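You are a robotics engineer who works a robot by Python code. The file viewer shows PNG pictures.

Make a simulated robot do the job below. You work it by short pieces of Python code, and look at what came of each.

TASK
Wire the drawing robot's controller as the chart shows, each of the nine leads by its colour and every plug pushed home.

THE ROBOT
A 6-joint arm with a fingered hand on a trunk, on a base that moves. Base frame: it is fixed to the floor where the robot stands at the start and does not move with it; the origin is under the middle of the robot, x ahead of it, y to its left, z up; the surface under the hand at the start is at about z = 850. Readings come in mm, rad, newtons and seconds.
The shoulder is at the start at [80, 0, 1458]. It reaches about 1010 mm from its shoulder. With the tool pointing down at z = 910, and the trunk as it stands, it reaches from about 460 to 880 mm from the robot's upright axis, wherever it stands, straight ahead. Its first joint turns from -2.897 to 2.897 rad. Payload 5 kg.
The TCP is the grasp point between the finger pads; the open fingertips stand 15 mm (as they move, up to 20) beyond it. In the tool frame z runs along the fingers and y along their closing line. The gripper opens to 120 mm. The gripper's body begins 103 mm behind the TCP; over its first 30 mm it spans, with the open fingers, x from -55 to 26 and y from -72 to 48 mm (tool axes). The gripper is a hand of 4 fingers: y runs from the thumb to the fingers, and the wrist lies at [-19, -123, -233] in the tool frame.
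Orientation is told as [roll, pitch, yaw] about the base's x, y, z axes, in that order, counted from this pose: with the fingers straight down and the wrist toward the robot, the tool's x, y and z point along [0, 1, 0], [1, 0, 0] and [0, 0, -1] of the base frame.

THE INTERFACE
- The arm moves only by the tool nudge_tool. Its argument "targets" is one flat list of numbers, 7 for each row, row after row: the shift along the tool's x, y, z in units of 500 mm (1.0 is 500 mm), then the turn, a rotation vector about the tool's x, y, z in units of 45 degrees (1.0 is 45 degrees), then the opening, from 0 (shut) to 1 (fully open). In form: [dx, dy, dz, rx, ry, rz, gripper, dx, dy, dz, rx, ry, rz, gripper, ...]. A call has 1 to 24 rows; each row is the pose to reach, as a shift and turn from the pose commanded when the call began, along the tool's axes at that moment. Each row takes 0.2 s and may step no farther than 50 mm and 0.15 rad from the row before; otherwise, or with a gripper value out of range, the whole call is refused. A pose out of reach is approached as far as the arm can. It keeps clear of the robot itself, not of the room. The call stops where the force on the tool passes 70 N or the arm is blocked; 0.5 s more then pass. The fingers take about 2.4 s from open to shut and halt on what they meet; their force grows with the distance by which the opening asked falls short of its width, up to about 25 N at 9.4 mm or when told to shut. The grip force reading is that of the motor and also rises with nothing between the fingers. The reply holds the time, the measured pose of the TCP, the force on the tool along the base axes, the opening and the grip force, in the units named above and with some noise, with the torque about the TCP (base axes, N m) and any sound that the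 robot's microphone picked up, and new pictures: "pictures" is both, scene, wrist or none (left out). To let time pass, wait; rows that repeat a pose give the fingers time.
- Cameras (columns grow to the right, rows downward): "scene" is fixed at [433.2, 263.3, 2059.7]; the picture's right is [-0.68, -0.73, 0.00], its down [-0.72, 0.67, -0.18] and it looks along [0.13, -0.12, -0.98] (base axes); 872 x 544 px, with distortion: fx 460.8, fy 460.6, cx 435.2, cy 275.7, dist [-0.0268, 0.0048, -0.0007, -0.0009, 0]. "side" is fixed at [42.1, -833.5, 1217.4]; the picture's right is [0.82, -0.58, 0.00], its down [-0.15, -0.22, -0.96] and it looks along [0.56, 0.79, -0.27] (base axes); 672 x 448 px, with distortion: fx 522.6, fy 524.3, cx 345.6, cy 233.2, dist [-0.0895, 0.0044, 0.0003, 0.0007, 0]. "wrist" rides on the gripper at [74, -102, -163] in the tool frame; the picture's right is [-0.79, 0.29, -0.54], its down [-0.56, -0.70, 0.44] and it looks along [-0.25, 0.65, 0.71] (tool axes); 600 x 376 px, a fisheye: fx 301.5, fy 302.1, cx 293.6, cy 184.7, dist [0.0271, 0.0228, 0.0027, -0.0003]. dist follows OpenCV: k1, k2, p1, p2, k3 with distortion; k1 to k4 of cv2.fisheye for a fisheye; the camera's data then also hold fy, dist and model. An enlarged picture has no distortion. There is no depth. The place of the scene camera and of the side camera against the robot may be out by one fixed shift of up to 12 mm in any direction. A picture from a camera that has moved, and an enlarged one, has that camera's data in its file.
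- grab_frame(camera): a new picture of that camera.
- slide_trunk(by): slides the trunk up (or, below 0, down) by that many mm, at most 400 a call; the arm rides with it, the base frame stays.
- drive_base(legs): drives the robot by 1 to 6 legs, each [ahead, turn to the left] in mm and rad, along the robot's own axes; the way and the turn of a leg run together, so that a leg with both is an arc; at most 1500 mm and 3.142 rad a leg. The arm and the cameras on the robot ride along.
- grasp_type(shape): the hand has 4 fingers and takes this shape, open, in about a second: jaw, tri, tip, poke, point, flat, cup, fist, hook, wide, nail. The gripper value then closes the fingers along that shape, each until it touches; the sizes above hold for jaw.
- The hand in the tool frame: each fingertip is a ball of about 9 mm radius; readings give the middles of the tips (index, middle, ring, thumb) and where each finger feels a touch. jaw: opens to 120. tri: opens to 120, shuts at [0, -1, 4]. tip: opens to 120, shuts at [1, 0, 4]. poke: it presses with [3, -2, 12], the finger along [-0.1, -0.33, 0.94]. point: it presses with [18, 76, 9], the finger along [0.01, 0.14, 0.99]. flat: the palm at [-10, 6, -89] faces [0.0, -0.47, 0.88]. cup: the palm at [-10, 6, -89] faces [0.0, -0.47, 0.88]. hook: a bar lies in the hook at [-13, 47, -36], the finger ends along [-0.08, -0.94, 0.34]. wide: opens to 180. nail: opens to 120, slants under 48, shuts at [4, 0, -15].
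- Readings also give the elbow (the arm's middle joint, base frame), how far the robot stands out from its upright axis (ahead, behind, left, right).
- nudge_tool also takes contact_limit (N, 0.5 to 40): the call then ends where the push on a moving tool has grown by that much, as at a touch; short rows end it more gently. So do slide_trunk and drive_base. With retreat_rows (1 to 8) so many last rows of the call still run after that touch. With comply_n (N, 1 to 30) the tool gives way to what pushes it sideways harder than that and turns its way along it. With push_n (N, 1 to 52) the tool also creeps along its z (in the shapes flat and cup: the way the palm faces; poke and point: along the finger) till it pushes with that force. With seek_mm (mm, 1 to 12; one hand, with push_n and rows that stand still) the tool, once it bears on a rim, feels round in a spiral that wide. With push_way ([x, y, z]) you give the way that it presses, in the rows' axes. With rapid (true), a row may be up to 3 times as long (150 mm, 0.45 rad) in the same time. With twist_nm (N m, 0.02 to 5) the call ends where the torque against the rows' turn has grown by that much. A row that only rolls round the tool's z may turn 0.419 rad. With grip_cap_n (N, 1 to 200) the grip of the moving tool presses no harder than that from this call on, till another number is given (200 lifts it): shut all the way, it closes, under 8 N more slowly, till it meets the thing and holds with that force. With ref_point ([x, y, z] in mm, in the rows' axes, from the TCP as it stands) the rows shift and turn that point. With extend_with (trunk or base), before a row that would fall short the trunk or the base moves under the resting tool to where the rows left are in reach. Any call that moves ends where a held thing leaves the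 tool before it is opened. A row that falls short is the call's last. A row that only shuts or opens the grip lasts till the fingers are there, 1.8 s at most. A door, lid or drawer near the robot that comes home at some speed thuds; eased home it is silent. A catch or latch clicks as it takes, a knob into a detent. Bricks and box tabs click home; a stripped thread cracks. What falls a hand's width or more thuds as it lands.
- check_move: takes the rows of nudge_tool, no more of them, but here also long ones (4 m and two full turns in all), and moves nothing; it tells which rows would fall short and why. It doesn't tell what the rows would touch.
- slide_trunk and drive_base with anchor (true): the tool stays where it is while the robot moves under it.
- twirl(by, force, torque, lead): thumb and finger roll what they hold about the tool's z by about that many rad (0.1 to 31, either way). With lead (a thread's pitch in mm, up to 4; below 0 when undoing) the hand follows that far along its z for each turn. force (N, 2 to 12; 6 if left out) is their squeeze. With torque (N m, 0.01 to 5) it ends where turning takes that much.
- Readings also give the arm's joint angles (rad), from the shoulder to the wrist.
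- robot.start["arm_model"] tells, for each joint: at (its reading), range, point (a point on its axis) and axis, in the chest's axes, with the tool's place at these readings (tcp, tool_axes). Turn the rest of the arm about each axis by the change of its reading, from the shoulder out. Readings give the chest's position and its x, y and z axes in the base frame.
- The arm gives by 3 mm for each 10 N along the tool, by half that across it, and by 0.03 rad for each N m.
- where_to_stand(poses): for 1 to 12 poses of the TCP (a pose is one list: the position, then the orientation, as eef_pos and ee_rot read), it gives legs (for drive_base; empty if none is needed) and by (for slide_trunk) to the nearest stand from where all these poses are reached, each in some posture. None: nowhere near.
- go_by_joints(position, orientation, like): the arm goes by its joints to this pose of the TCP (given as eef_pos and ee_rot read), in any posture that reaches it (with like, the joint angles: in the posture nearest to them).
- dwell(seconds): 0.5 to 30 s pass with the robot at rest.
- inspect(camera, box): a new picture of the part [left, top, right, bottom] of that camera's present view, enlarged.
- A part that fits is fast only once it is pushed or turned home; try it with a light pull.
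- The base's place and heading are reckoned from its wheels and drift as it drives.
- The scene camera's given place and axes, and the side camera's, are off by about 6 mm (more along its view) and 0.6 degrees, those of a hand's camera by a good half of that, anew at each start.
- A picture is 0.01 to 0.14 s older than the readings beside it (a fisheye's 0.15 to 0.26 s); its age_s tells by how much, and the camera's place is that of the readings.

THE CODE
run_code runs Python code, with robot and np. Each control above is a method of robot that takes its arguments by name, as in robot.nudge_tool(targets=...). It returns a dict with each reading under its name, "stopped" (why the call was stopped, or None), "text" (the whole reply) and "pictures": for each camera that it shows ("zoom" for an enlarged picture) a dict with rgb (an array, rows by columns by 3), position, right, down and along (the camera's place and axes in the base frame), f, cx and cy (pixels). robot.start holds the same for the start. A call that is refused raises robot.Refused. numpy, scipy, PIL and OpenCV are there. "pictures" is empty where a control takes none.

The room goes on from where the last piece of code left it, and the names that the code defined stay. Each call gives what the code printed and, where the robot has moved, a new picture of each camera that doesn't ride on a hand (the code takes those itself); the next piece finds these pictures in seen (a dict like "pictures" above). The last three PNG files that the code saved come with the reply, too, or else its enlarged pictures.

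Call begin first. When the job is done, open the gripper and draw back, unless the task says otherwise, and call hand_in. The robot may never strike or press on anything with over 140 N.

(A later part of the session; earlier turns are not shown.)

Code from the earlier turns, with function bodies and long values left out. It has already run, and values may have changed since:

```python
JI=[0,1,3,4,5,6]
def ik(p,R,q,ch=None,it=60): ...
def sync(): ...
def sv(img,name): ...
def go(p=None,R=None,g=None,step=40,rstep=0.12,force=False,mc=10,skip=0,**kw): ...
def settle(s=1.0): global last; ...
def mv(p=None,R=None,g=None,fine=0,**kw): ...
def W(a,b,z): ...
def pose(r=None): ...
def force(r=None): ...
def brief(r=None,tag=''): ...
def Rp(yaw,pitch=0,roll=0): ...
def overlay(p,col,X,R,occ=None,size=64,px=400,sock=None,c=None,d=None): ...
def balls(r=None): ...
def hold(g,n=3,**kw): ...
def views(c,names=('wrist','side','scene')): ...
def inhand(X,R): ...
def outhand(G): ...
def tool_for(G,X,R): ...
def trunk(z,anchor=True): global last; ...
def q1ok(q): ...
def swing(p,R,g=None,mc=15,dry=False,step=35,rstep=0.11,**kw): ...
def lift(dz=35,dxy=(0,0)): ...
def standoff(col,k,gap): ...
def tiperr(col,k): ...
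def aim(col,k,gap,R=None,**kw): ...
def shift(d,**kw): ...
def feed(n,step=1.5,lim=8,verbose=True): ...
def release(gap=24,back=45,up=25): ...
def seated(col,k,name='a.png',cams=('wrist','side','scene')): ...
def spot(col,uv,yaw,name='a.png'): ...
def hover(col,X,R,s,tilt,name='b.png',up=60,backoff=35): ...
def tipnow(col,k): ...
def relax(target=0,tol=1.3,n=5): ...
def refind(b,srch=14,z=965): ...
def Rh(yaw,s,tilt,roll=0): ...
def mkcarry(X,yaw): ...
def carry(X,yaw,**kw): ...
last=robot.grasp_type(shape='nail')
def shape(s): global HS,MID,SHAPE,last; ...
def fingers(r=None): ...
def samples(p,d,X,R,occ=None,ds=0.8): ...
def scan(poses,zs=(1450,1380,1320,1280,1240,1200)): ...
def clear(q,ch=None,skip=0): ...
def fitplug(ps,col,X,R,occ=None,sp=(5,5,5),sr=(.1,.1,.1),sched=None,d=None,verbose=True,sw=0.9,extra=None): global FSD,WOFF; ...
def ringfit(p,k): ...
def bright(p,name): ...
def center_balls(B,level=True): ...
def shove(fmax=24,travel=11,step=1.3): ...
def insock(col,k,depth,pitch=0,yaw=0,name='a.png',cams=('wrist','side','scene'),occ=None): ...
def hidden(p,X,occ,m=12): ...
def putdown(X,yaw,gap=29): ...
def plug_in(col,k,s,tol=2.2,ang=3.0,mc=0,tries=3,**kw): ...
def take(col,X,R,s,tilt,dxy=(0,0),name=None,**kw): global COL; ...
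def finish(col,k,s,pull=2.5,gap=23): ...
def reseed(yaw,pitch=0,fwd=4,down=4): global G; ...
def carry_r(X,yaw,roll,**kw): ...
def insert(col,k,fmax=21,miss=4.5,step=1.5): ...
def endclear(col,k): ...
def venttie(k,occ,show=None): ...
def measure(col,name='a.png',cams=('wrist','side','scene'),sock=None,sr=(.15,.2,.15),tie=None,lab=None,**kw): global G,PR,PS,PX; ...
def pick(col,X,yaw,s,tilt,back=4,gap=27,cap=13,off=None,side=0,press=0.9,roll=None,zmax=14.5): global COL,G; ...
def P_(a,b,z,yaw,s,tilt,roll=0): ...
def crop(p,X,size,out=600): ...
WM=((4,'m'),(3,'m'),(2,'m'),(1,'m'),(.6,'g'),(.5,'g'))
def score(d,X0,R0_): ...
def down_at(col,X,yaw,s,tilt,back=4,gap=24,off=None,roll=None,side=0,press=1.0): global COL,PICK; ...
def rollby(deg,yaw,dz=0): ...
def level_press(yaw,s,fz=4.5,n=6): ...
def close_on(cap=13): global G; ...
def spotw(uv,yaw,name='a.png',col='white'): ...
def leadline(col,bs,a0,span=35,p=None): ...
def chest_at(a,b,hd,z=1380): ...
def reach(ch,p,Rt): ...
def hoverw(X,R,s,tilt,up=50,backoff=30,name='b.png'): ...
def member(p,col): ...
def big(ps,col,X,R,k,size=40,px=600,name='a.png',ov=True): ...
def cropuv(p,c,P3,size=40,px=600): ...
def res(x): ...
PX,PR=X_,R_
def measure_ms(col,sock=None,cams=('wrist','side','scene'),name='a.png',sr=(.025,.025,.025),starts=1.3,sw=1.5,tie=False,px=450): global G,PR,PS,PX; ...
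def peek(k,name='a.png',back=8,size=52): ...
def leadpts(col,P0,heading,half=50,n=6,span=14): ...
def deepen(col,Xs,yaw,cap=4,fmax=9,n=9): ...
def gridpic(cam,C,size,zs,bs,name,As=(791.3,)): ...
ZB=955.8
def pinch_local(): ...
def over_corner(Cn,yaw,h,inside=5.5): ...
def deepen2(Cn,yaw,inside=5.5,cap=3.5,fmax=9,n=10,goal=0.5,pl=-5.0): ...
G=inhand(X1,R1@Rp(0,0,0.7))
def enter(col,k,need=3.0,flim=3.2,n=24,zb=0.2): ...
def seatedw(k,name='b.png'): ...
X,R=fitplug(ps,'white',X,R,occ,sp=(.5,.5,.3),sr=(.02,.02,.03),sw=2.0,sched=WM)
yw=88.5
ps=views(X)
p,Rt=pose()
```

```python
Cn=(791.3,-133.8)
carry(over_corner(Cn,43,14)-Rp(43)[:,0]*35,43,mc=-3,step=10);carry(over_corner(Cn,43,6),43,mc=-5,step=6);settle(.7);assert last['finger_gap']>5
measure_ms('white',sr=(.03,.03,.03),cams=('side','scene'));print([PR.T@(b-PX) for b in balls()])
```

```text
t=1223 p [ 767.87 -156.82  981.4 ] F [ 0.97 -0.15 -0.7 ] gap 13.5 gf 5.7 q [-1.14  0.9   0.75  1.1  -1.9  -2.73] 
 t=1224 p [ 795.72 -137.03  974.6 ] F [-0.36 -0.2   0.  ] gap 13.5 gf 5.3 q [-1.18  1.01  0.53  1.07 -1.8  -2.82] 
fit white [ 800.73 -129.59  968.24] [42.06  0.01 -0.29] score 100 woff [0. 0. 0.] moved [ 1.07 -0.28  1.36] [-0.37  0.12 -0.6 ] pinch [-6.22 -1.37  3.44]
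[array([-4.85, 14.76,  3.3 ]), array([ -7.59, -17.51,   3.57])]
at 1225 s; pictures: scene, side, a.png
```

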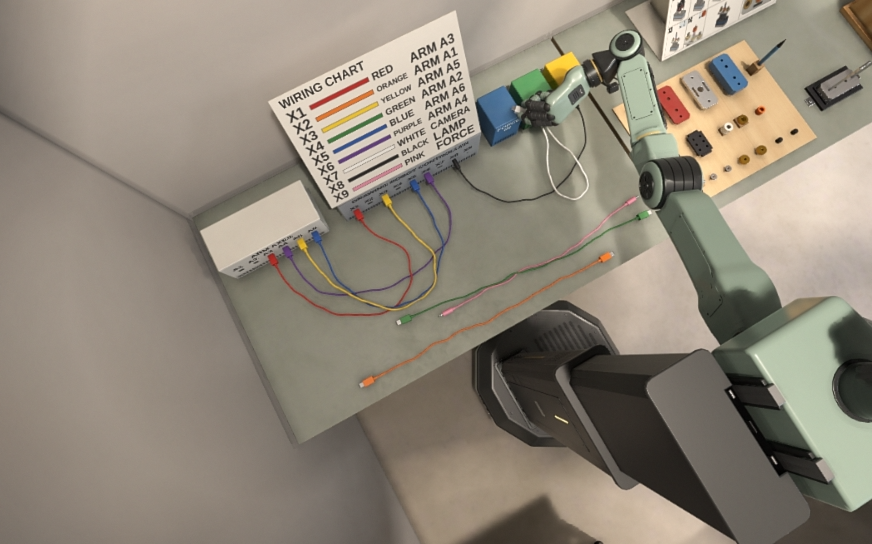

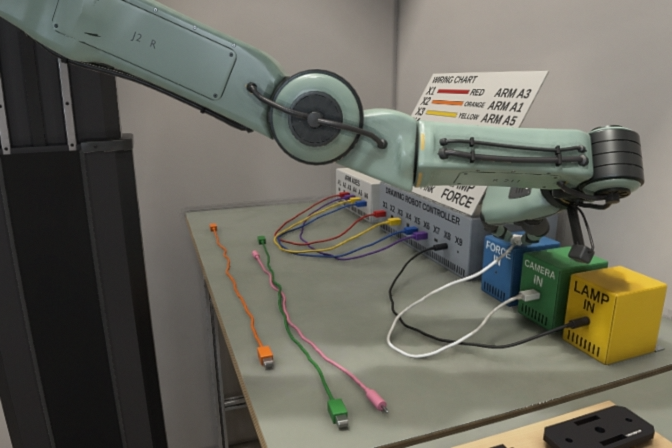

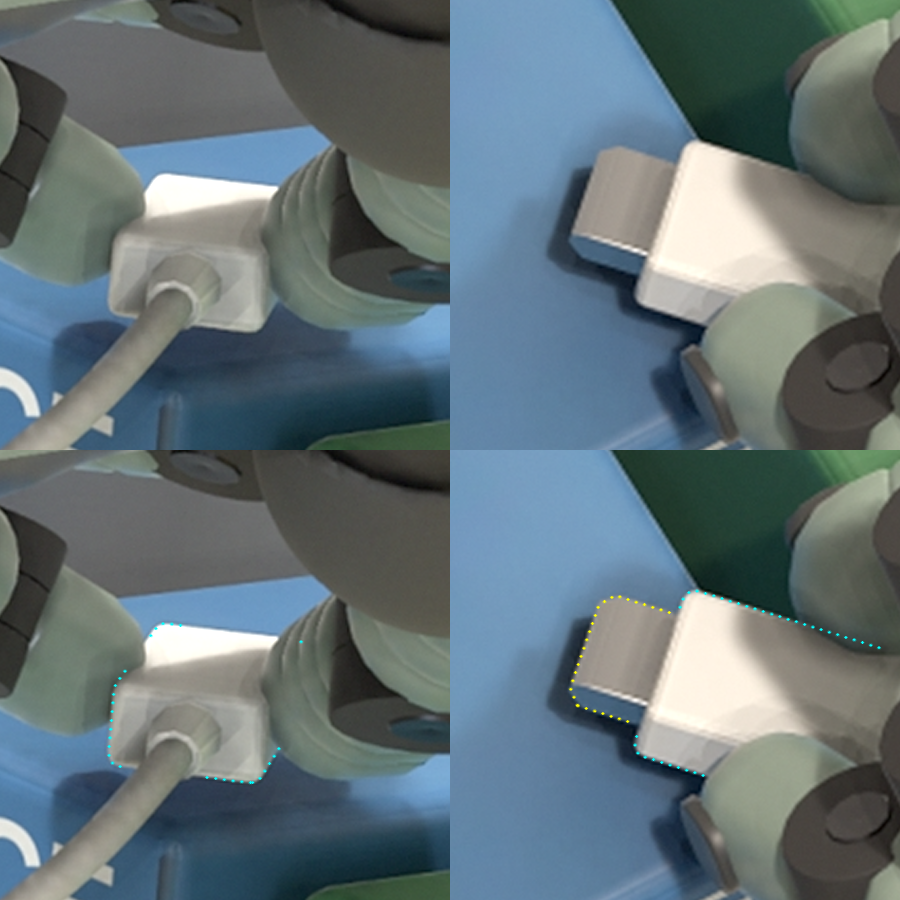

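```python
q,e=ik(*tool_for(G,over_corner(Cn,43,-5),Rp(43)),np.array(last['joint angles']));print(q[JI],e,clear(q,skip=10))
deepen2(Cn,43,inside=5.5,pl=-5.5,goal=0.2)
ps=views(outhand(G)[0],('side','scene'));sv(np.hstack([overlay(p,'white',*outhand(G),None,px=500,size=60) for p in ps]),'a.png')
```

```text
[-1.19  1.06  0.37  1.05 -1.76 -2.91] 0.011790221274323307 (53.8, 'small', 15)
above [ 800.13 -126.72  962.04]
  >> stopped in row 3: the force on the tool changed by as much as was asked; the commanded pose now lies on the row's line, as far along as the tool got
on box [ 801.36 -126.27  961.64] [-0.35  0.53  1.4 ]
  z 3.1 4.4 [ 0.19 -0.12  1.4 ] gf 2.9 gap 11.7 [[0.9, 10.1, 6.7], None, None, [0.9, -7.0, 2.8]]
  z 2.7 4.0 [-0.04 -0.08  2.74] gf 3.6 gap 11.7 [[1.2, 10.5, 5.8], None, None, [-0.7, -6.8, 3.3]]
  z 1.8 4.3 [0.09 0.02 4.05] gf 3.3 gap 11.7 [[1.2, 9.7, 6.6], None, None, [0.0, -6.9, 2.8]]
  z 0.0 2.5 [-0.29 -0.01  4.21] gf 3.1 gap 11.7 [[1.8, 10.0, 6.0], None, None, [0.5, -7.0, 3.7]]
  z -0.4 0.9 [-0.04  0.47  4.75] gf 2.8 gap 11.5 [[1.0, 9.9, 6.1], None, None, [0.4, -6.7, 2.8]]
  z 0.0 1.2 [-0.44 -0.55  5.87] gf 3.3 gap 11.6 [[2.5, 12.2, 8.6], None, None, [-0.3, -7.5, 2.8]]
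  z -0.1 1.0 [-1.86  0.38  6.42] gf 3.4 gap 11.6 [[1.1, 12.7, 9.7], None, None, [0.3, -6.7, 3.8]]
  z -1.7 -0.4 [-2.09 -0.49  7.6 ] gf 3.8 gap 11.6 [[0.8, 14.7, 10.9], None, None, [-0.5, -7.1, 3.9]]
at 1236 s; pictures: scene, side, a.png
```

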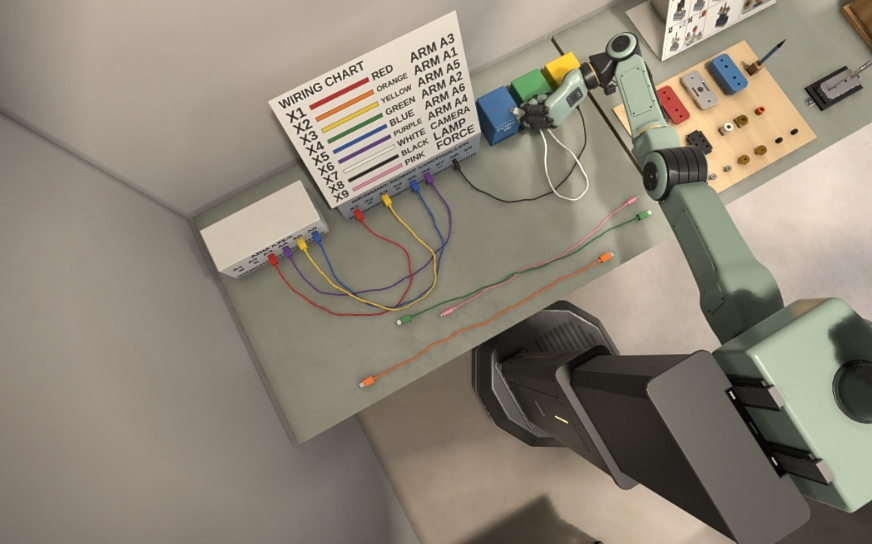

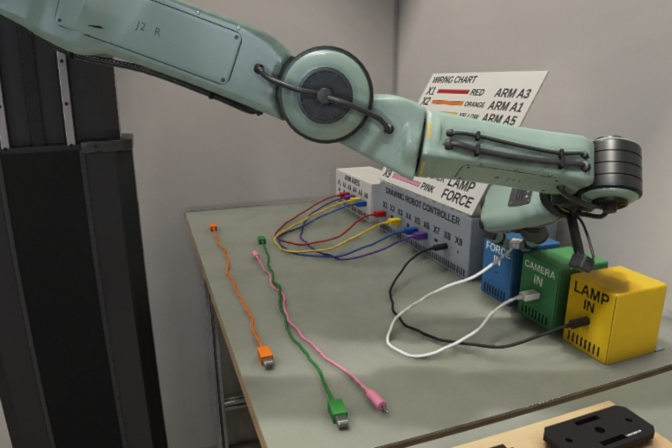

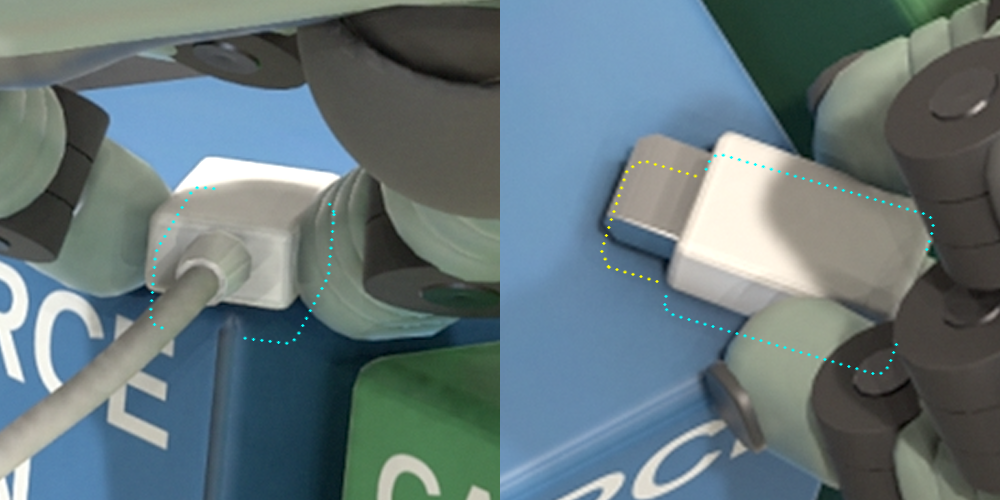

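```python
X1,R1=outhand(G);G=inhand(np.r_[X1[:2]+[0.3,-0.3],ZB+5.2],Rp(-3)@R1)
shift([0.5,0,1.2]);hold(0,4,grip_cap_n=25)
p,Rt=pose();mv(p+[-3,-2,15],Rt,step=4,mc=-20);assert last['finger_gap']>5
carry(W(760,-150,980),38,mc=-3,step=10);carry(W(700,-70,960),30,step=12);carry(W(670,20,930),15,step=12);settle(.7)
measure_ms('white',sr=(.06,.05,.06));print([PR.T@(b-PX) for b in balls()],last.get('touch'))
```

```text
t=1241 p [ 755.15 -157.72  981.1 ] F [ 0.82 -0.71 -1.  ] gap 11.4 gf 10.8 q [-1.13  0.84  0.87  1.12 -1.92 -2.66] 
 t=1244 p [694.57 -75.44 963.1 ] F [-0.31 -1.12  0.1 ] gap 11.9 gf 11.0 q [-1.21  0.48  1.48  1.16 -1.82 -2.34] 
 t=1246 p [662.69  15.26 932.2 ] F [ 0.04  0.22 -0.6 ] gap 11.9 gf 11.3 q [-1.4   0.2   1.81  0.99 -1.48 -2.09] 
fit white [670.87  19.37 929.43] [15.06 -1.93 -1.75] score 80 woff [ 0.03 -0.31 -0.11] moved [-0.16 -0.32 -0.37] [-2.02  2.    0.15] pinch [-5.42 -1.47 -0.96]
[array([-5.64, 13.8 , -0.38]), array([ -5.2 , -16.73,  -1.53])] [[1.5, 9.4, 3.8], None, None, [-0.1, -8.0, 4.1]]
at 1246 s; pictures: scene, side, a.png
```

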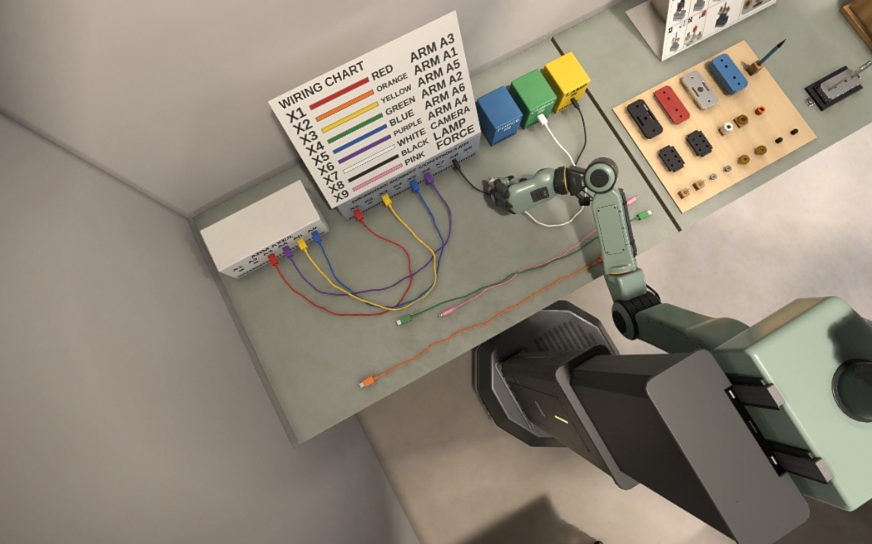

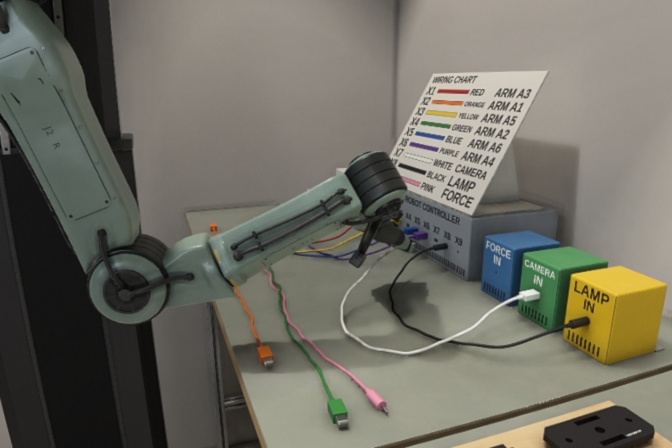

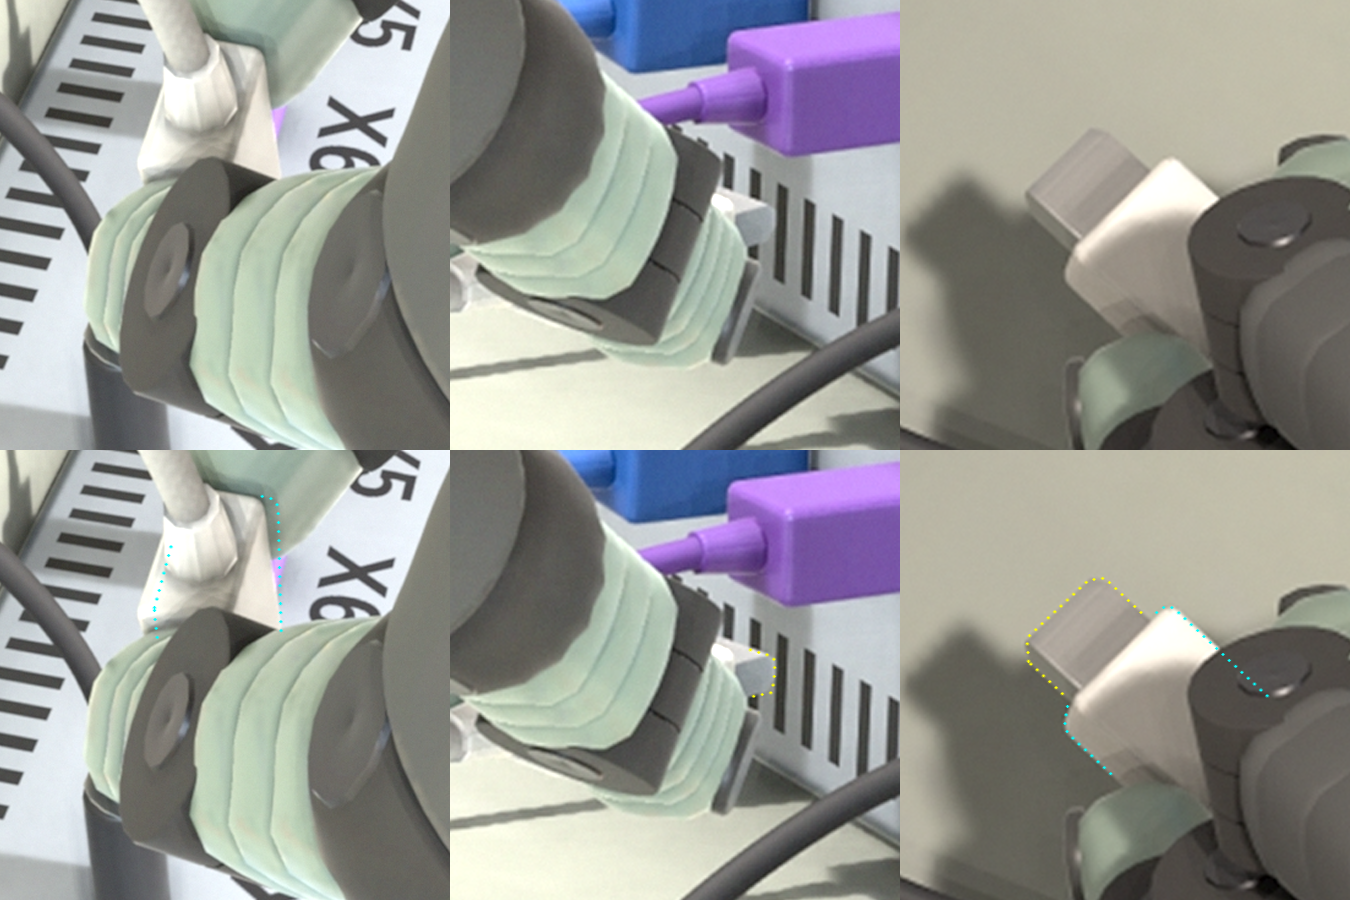

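```python
carry(W(705,-95,922),-22,step=12);settle(.7)
X1,R1=outhand(G);G=inhand(X1,R1@Rp(0,4,0))
measure('white',sched=((3,'m'),(2,'m'),(1,'m'),(.7,'g'),(.5,'g')),sr=(.06,.08,.06),name='b.png')
measure_ms('white',sr=(.04,.04,.04));print([PR.T@(b-PX) for b in balls()])
```

```text
t=1249 p [696.04 -92.46 923.5 ] F [-0.53 -0.35 -0.1 ] gap 11.7 gf 10.8 q [-1.4   0.07  1.93  0.61 -1.01 -1.69] 
fit white [705.04 -93.86 921.  ] ypr [-20.04   3.24   0.14] n [31, 66, 18] mad 0.04 sd [0.22 0.35 0.18] [0.6 0.6 1.3] woff [ 0.22 -1.07 -0.65] 
  moved in hand [-0.06  0.05 -0.37] [0.72 0.83 2.29]  pinch at [-5.84 -0.83 -0.24]
fit white [704.43 -94.66 921.4 ] [-21.17   3.55  -0.05] score 108 woff [ 0.05 -0.64 -0.85] moved [-0.28 -0.95  0.42] [-0.26 -0.31 -1.12] pinch [-5.56  0.01 -0.62]
[array([-4.79, 15.16, -0.64]), array([ -6.34, -15.13,  -0.6 ])]
at 1250 s; pictures: scene, side, b.png, a.png
```

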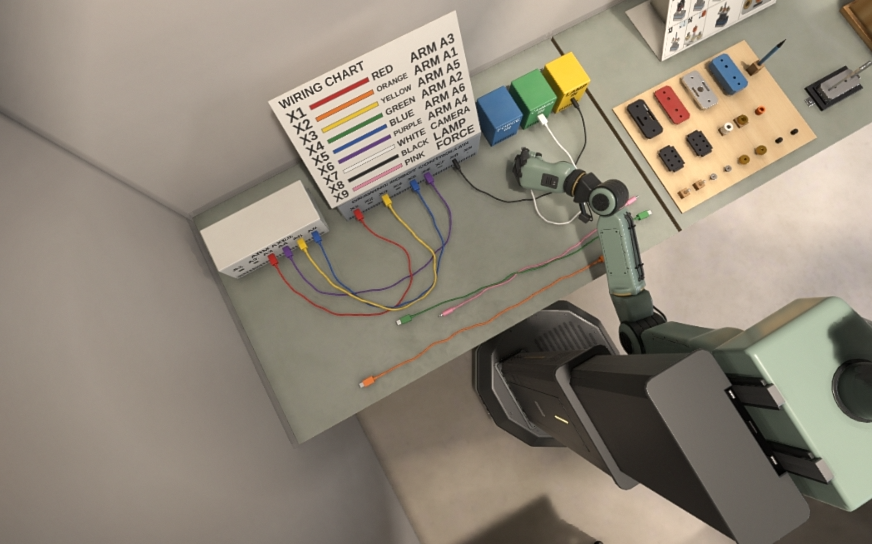

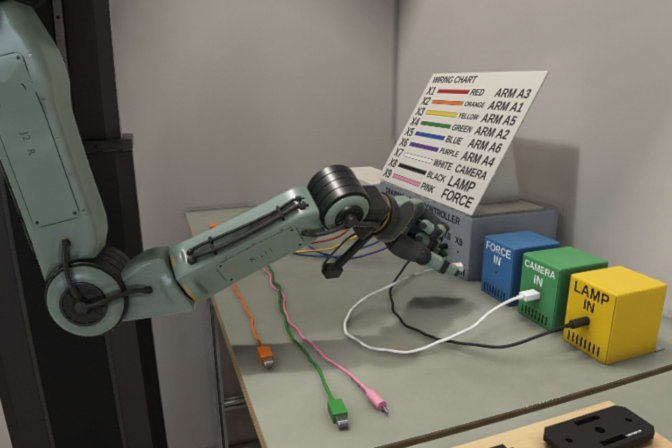

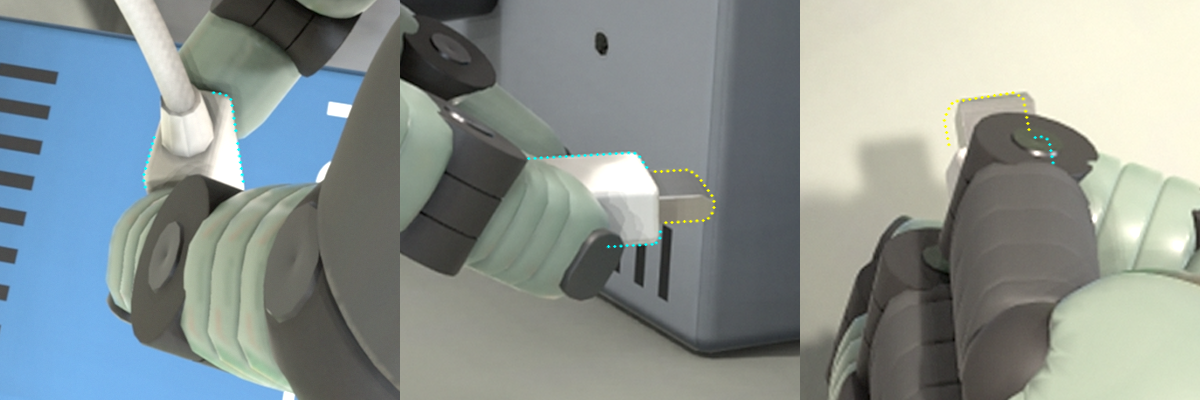

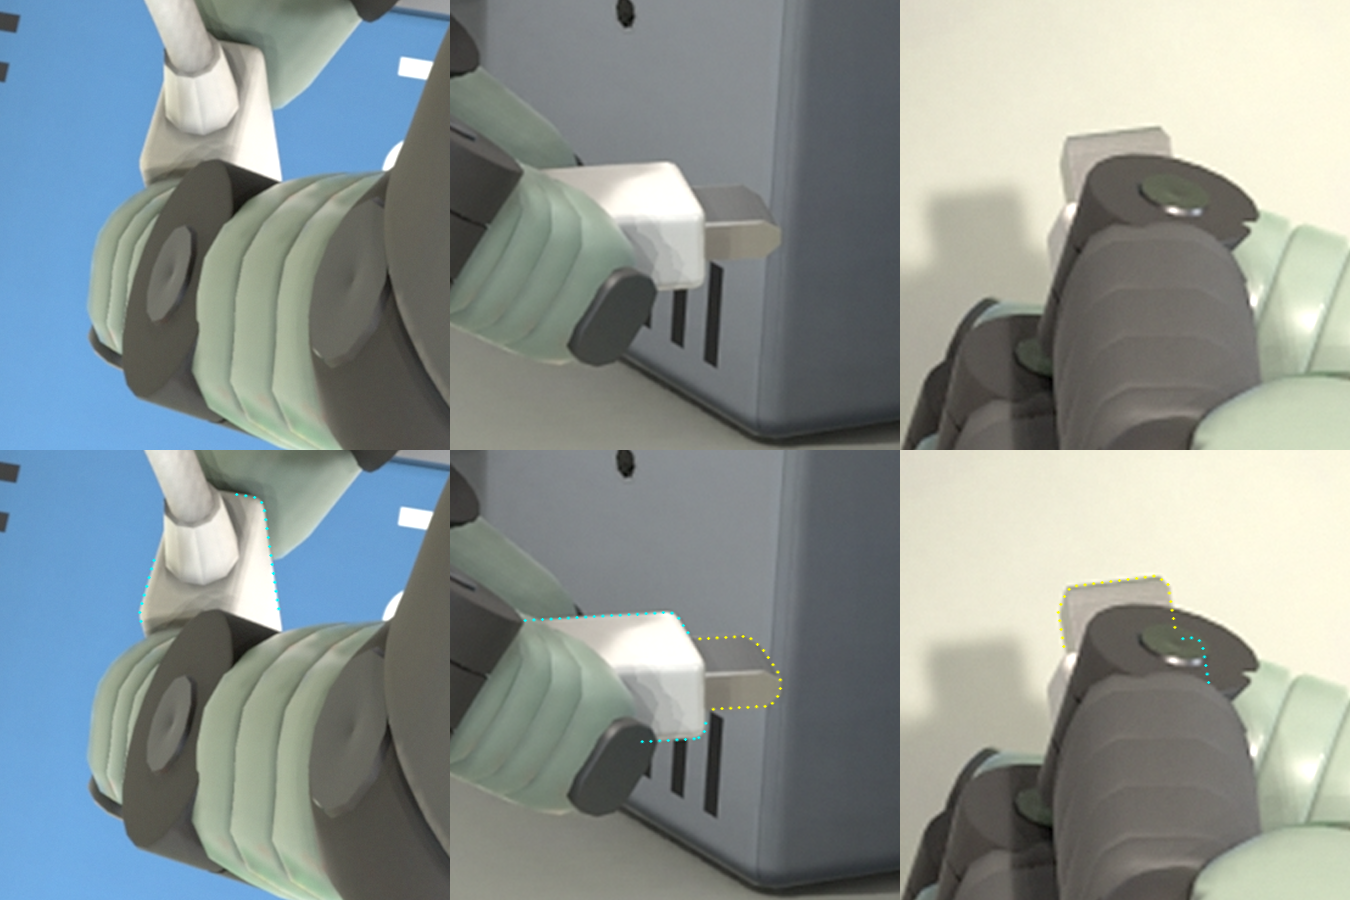

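```python
GW=G
carry(W(680,10,935),-5,step=12);carry(W(700,112,928),0,step=12);carry(W(730,112,906),0,step=8,mc=0)
aim('white','X7',14,mc=0);settle(.7);endclear('white','X7')
measure_ms('white','X7',sr=(.015,.015,.015));brief();print(last.get('touch'))
```

```text
t=1252 p [672.36   8.37 936.2 ] F [ 0.71 -0.32 -0.1 ] gap 11.6 gf 11.4 q [-1.51  0.1   1.96  0.72 -1.2  -1.74] 
 t=1254 p [691.68 111.28 932.9 ] F [-0.27 -0.9   0.2 ] gap 11.5 gf 11.0 q [-1.72  0.18  1.86  0.61 -1.11 -1.66] 
 t=1255 p [719.77 111.32 907.8 ] F [ 1.39 -0.14 -0.5 ] gap 11.5 gf 11.1 q [-1.7   0.23  1.71  0.67 -1.04 -1.75] 
at full depth [-1.69  0.34  1.53  0.7  -1.   -1.8 ] 0.0 (3.1, 'ctl', 1) (47.1, 'chart', 10)
fit white [754.51 112.74 901.68] [ 0.08  0.37 -0.05] score 71 woff [1.62 0.12 0.08] moved [-0.64  1.26 -0.63] [-0.09 -0.19  0.21] pinch [-5.51 -0.97  0.2 ]
  TIP-SOCKET [-13.79   0.57   0.93] ypr [ 0.08  0.37 -0.05]
 t=1257 p [746.91 110.7  905.  ] F [-0.09 -0.07  0.04] gap 11.6 gf 10.8 q [-1.7   0.28  1.62  0.68 -1.01 -1.77] 
[[0.7, 9.4, 4.1], None, None, [0.2, -6.5, 2.8]]
at 1257 s; pictures: scene, side, a.png
```

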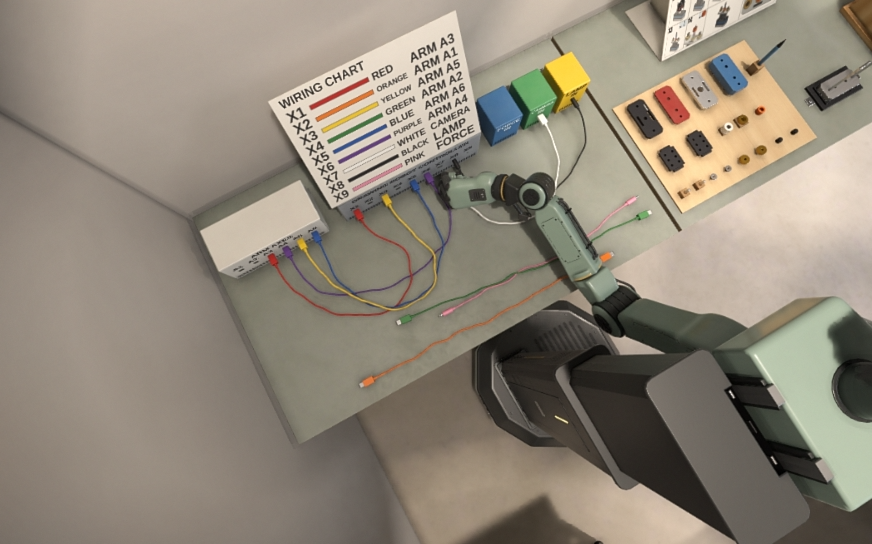

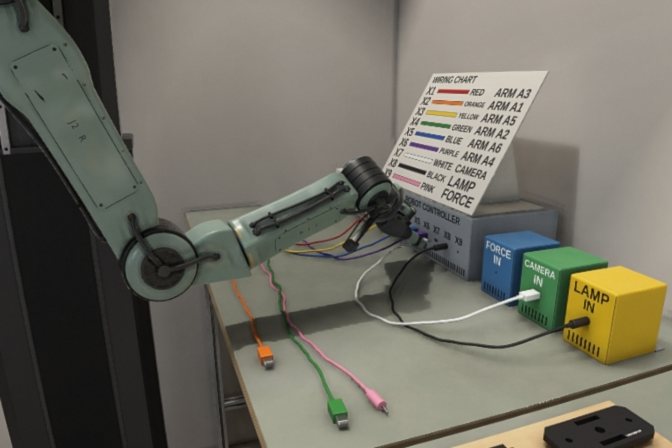

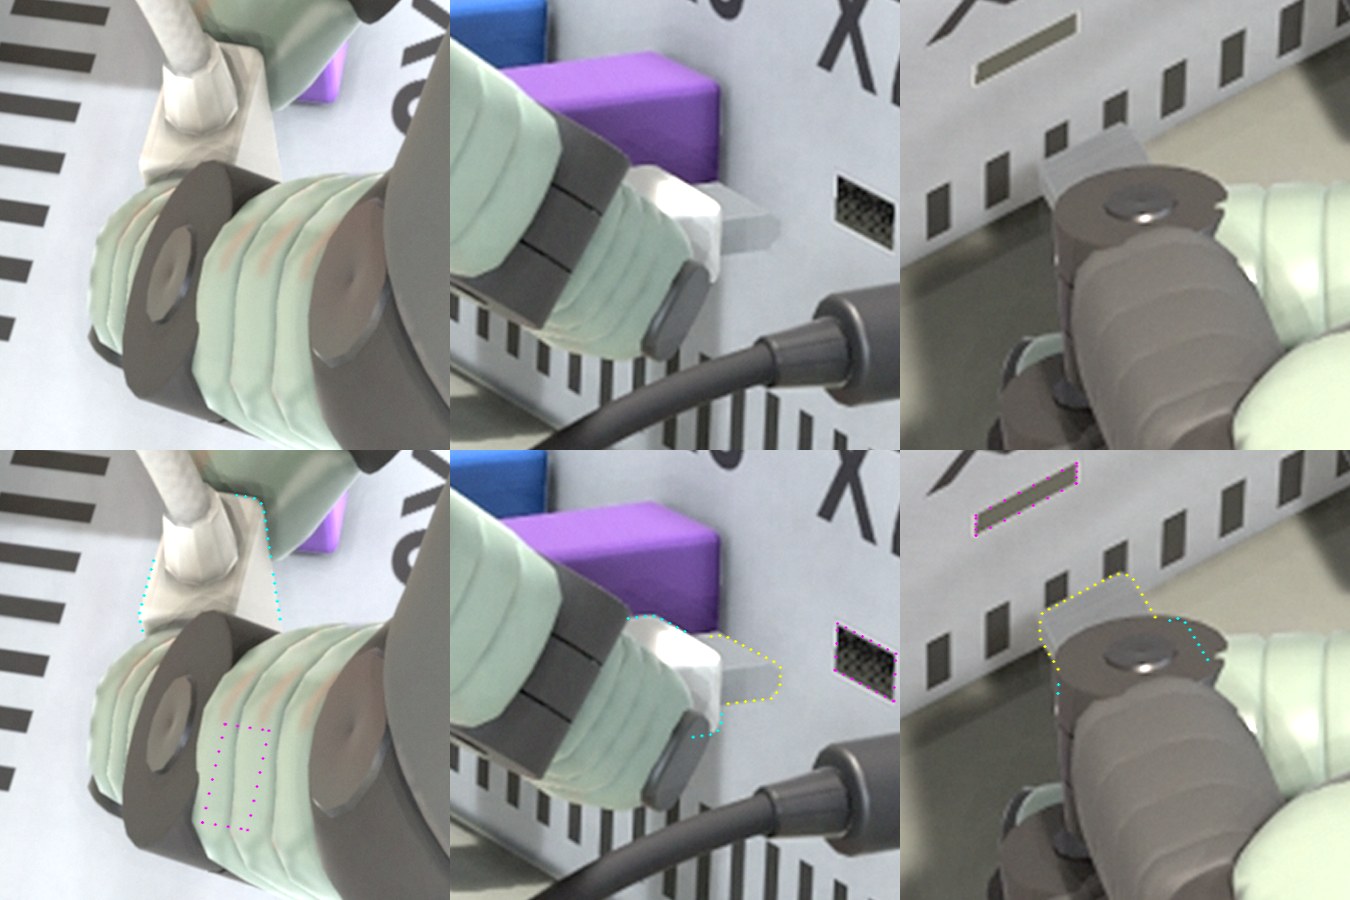

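```python
aim('white','X7',4,mc=-3,step=4);settle(.7);G0=G
measure_ms('white','X7',sr=(.012,.012,.012),name='b.png');print(force(),last.get('touch'))
if np.linalg.norm(G[0]-G0[0])<2:
    ok=enter('white','X7');print(last.get('touch'));peek('X7')
```

```text
fit white [763.65 112.12 900.46] [ 0.1  -0.04  0.11] score 56 woff [ 0.4  -0.01 -1.35] moved [0.34 0.15 0.32] [-0.14  0.08 -0.01] pinch [-5.84 -1.12 -0.12]
  TIP-SOCKET [-4.65 -0.04 -0.46] ypr [ 0.1  -0.04  0.11]
[-0.22  0.15 -0.06] [[0.4, 10.0, 5.2], None, None, [0.1, -6.9, 3.0]]
-2.3(3.2,0.0)F-0.3,-0,-0 -1.2(-1.2,0.5)F-0.6,-0,-1 -1.1(-1.1,0.3)F0.4,0,-0 -0.2(0.6,0.0)F0.5,0,0 0.3(0.3,0.1)F-0.1,-0,-0 1.0(-0.1,0.0)F-1.2,0,-0 1.5(0.7,0.7)F-1.8,0,-0 3.9(0.7,0.1)F-3.1,1,0
entered [3.87 0.71 0.08] [-3.08  0.76  0.21]
[[0.7, 10.0, 4.8], None, None, [1.7, -7.1, 3.6]]
at 1265 s; pictures: scene, side, b.png, a.png
```

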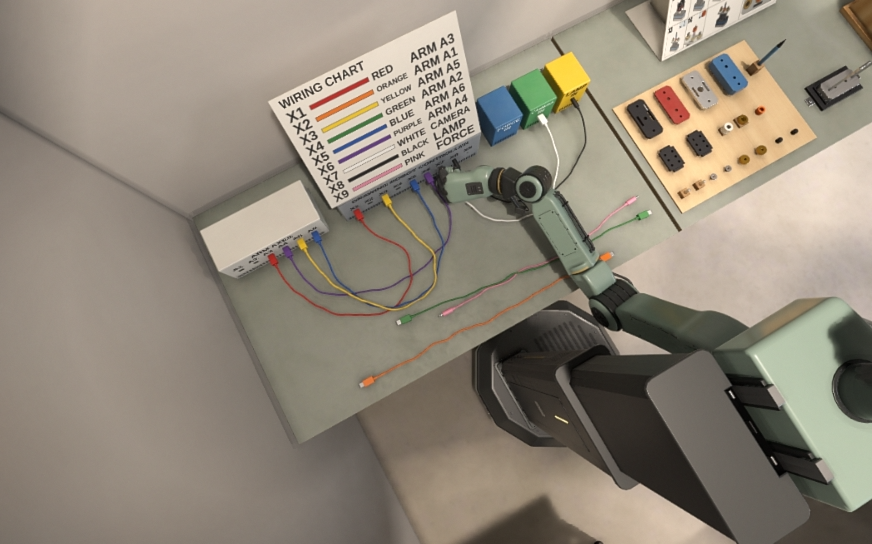

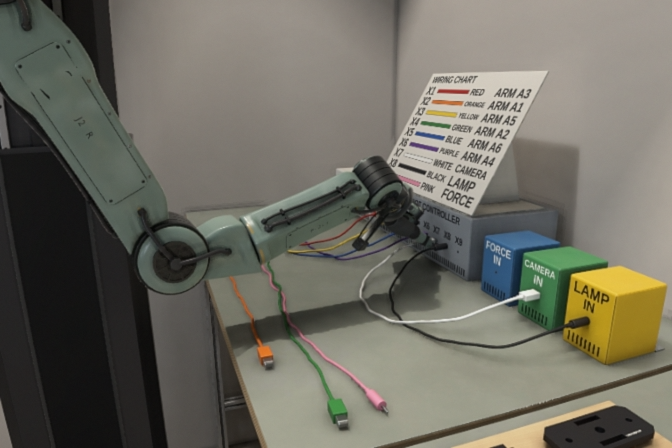

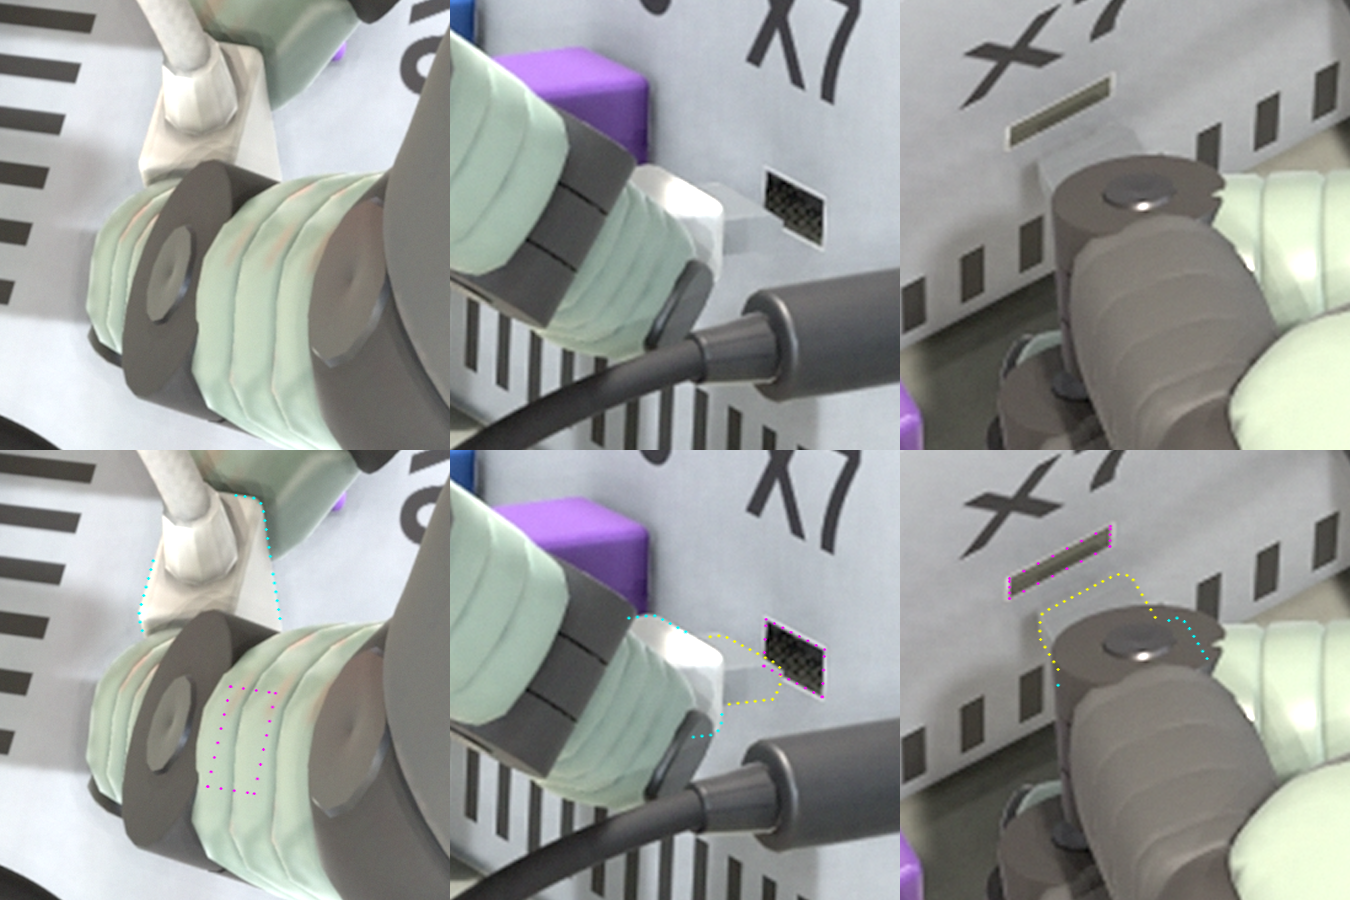

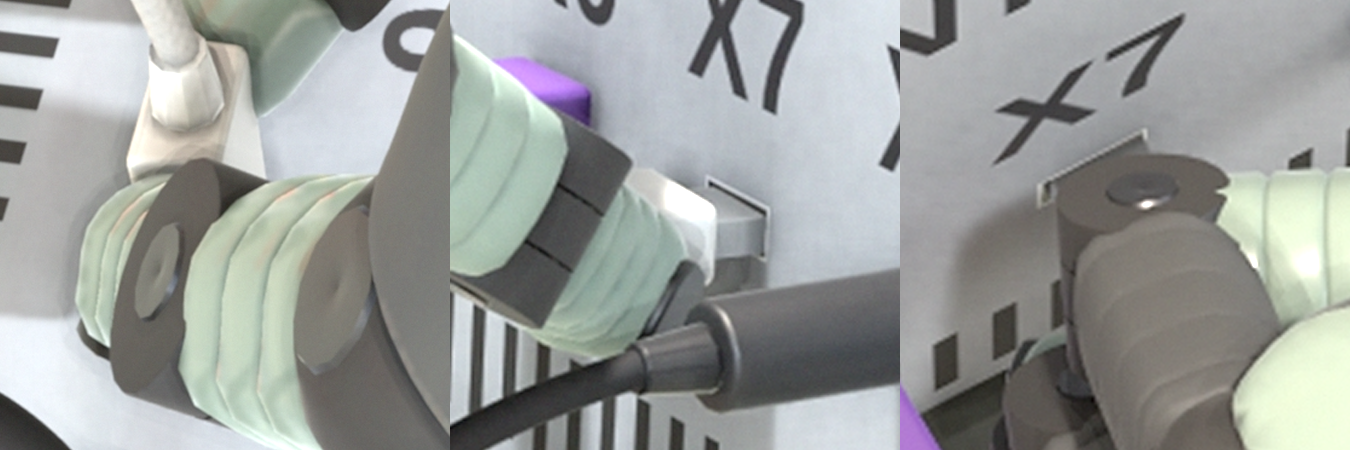

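```python
ok=shove(fmax=16,travel=10,step=1.2);brief()
if ok:
    shift([1.2,0,0]);print(force(),pose()[0])
    relax();relax(2.5,1.0);relax(0,1.5)
    hold(20/120,1);hold(20/120,2);brief();print(last.get('touch'));p,Rt=pose();sync()
    go(p+[-8,0,12],Rt,step=4,force=True);go(p+[-40,0,35],Rt,step=12,force=True)
    p,Rt=pose();swing(p+[-55,0,35],Rh(0,-1,42),29/120,mc=0);settle(.5);seatedw('X7')
else: peek('X7')
```

```text
>> heard: snap
0.5 F-5,2,0 | -0.4 F-6,2,-0 | -0.2 F-7,3,0 | 1.6 F-8,1,0 | 3.5 F-10,2,0 | 3.5 F-10,1,0 | 2.7 F-12,1,1 | 6.7 F-11,1,1
snap [[1.2, 9.7, 5.2], None, None, [1.6, -6.3, 3.6]]
  after 7.3642233501601595 [-9.5  -0.02  0.46]
 t=1271 p [771.62 112.1  903.3 ] F [-9.5  -0.02  0.46] gap 10.3 gf 24.6 q [-1.69  0.35  1.52  0.7  -1.   -1.8 ] 
[-12.16  -0.53   1.47] [771.99 111.89 903.5 ]
   relax 0 [769.62 109.16 905.7 ] [ 0.94 -0.05 -0.11]
   relax 2.5 [769.7  108.87 902.1 ] [2.85 0.86 0.21]
   relax 0 [769.43 111.39 902.1 ] [ 0.08  1.35 -0.58]
 t=1279 p [769.08 109.64 903.9 ] F [-0.22 -1.18  0.75] gap 19.2 gf 0.1 q [-1.69  0.34  1.54  0.7  -1.   -1.8 ] 
[[1.8, 34.6, -12.2], None, None, None]
swing 2 ((71.0, 'chart', 1), 1, 0) to q [-1.73  0.29  1.95  0.54 -1.44 -1.51]
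fit white [777.22 112.08 900.66] ypr [ 0.62 -1.66  0.87] n [81, 79, 99] mad 0.12 sd [0.13 0.06 0.08] [0.6 0.3 0.3] woff [ 1.2  -0.98 -0.64] 
fit white [777.17 112.09 900.64] ypr [ 0.79 -1.77  0.79] n [80, 80, 99] mad 0.12 sd [0.13 0.06 0.08] [0.6 0.3 0.3] woff [ 1.21 -0.97 -0.63] 
fit white [776.48 112.09 900.66] ypr [ 0.98 -2.03  0.71] n [78, 82, 95] mad 0.13 sd [0.16 0.07 0.08] [0.6 0.3 0.3] woff [ 1.36 -1.16 -0.37] 
SEAT [array([-0.08, -0.12, -0.24]), array([-0.13, -0.11, -0.26]), array([-0.82, -0.11, -0.24])]
at 1283 s; pictures: scene, side, b.png
```

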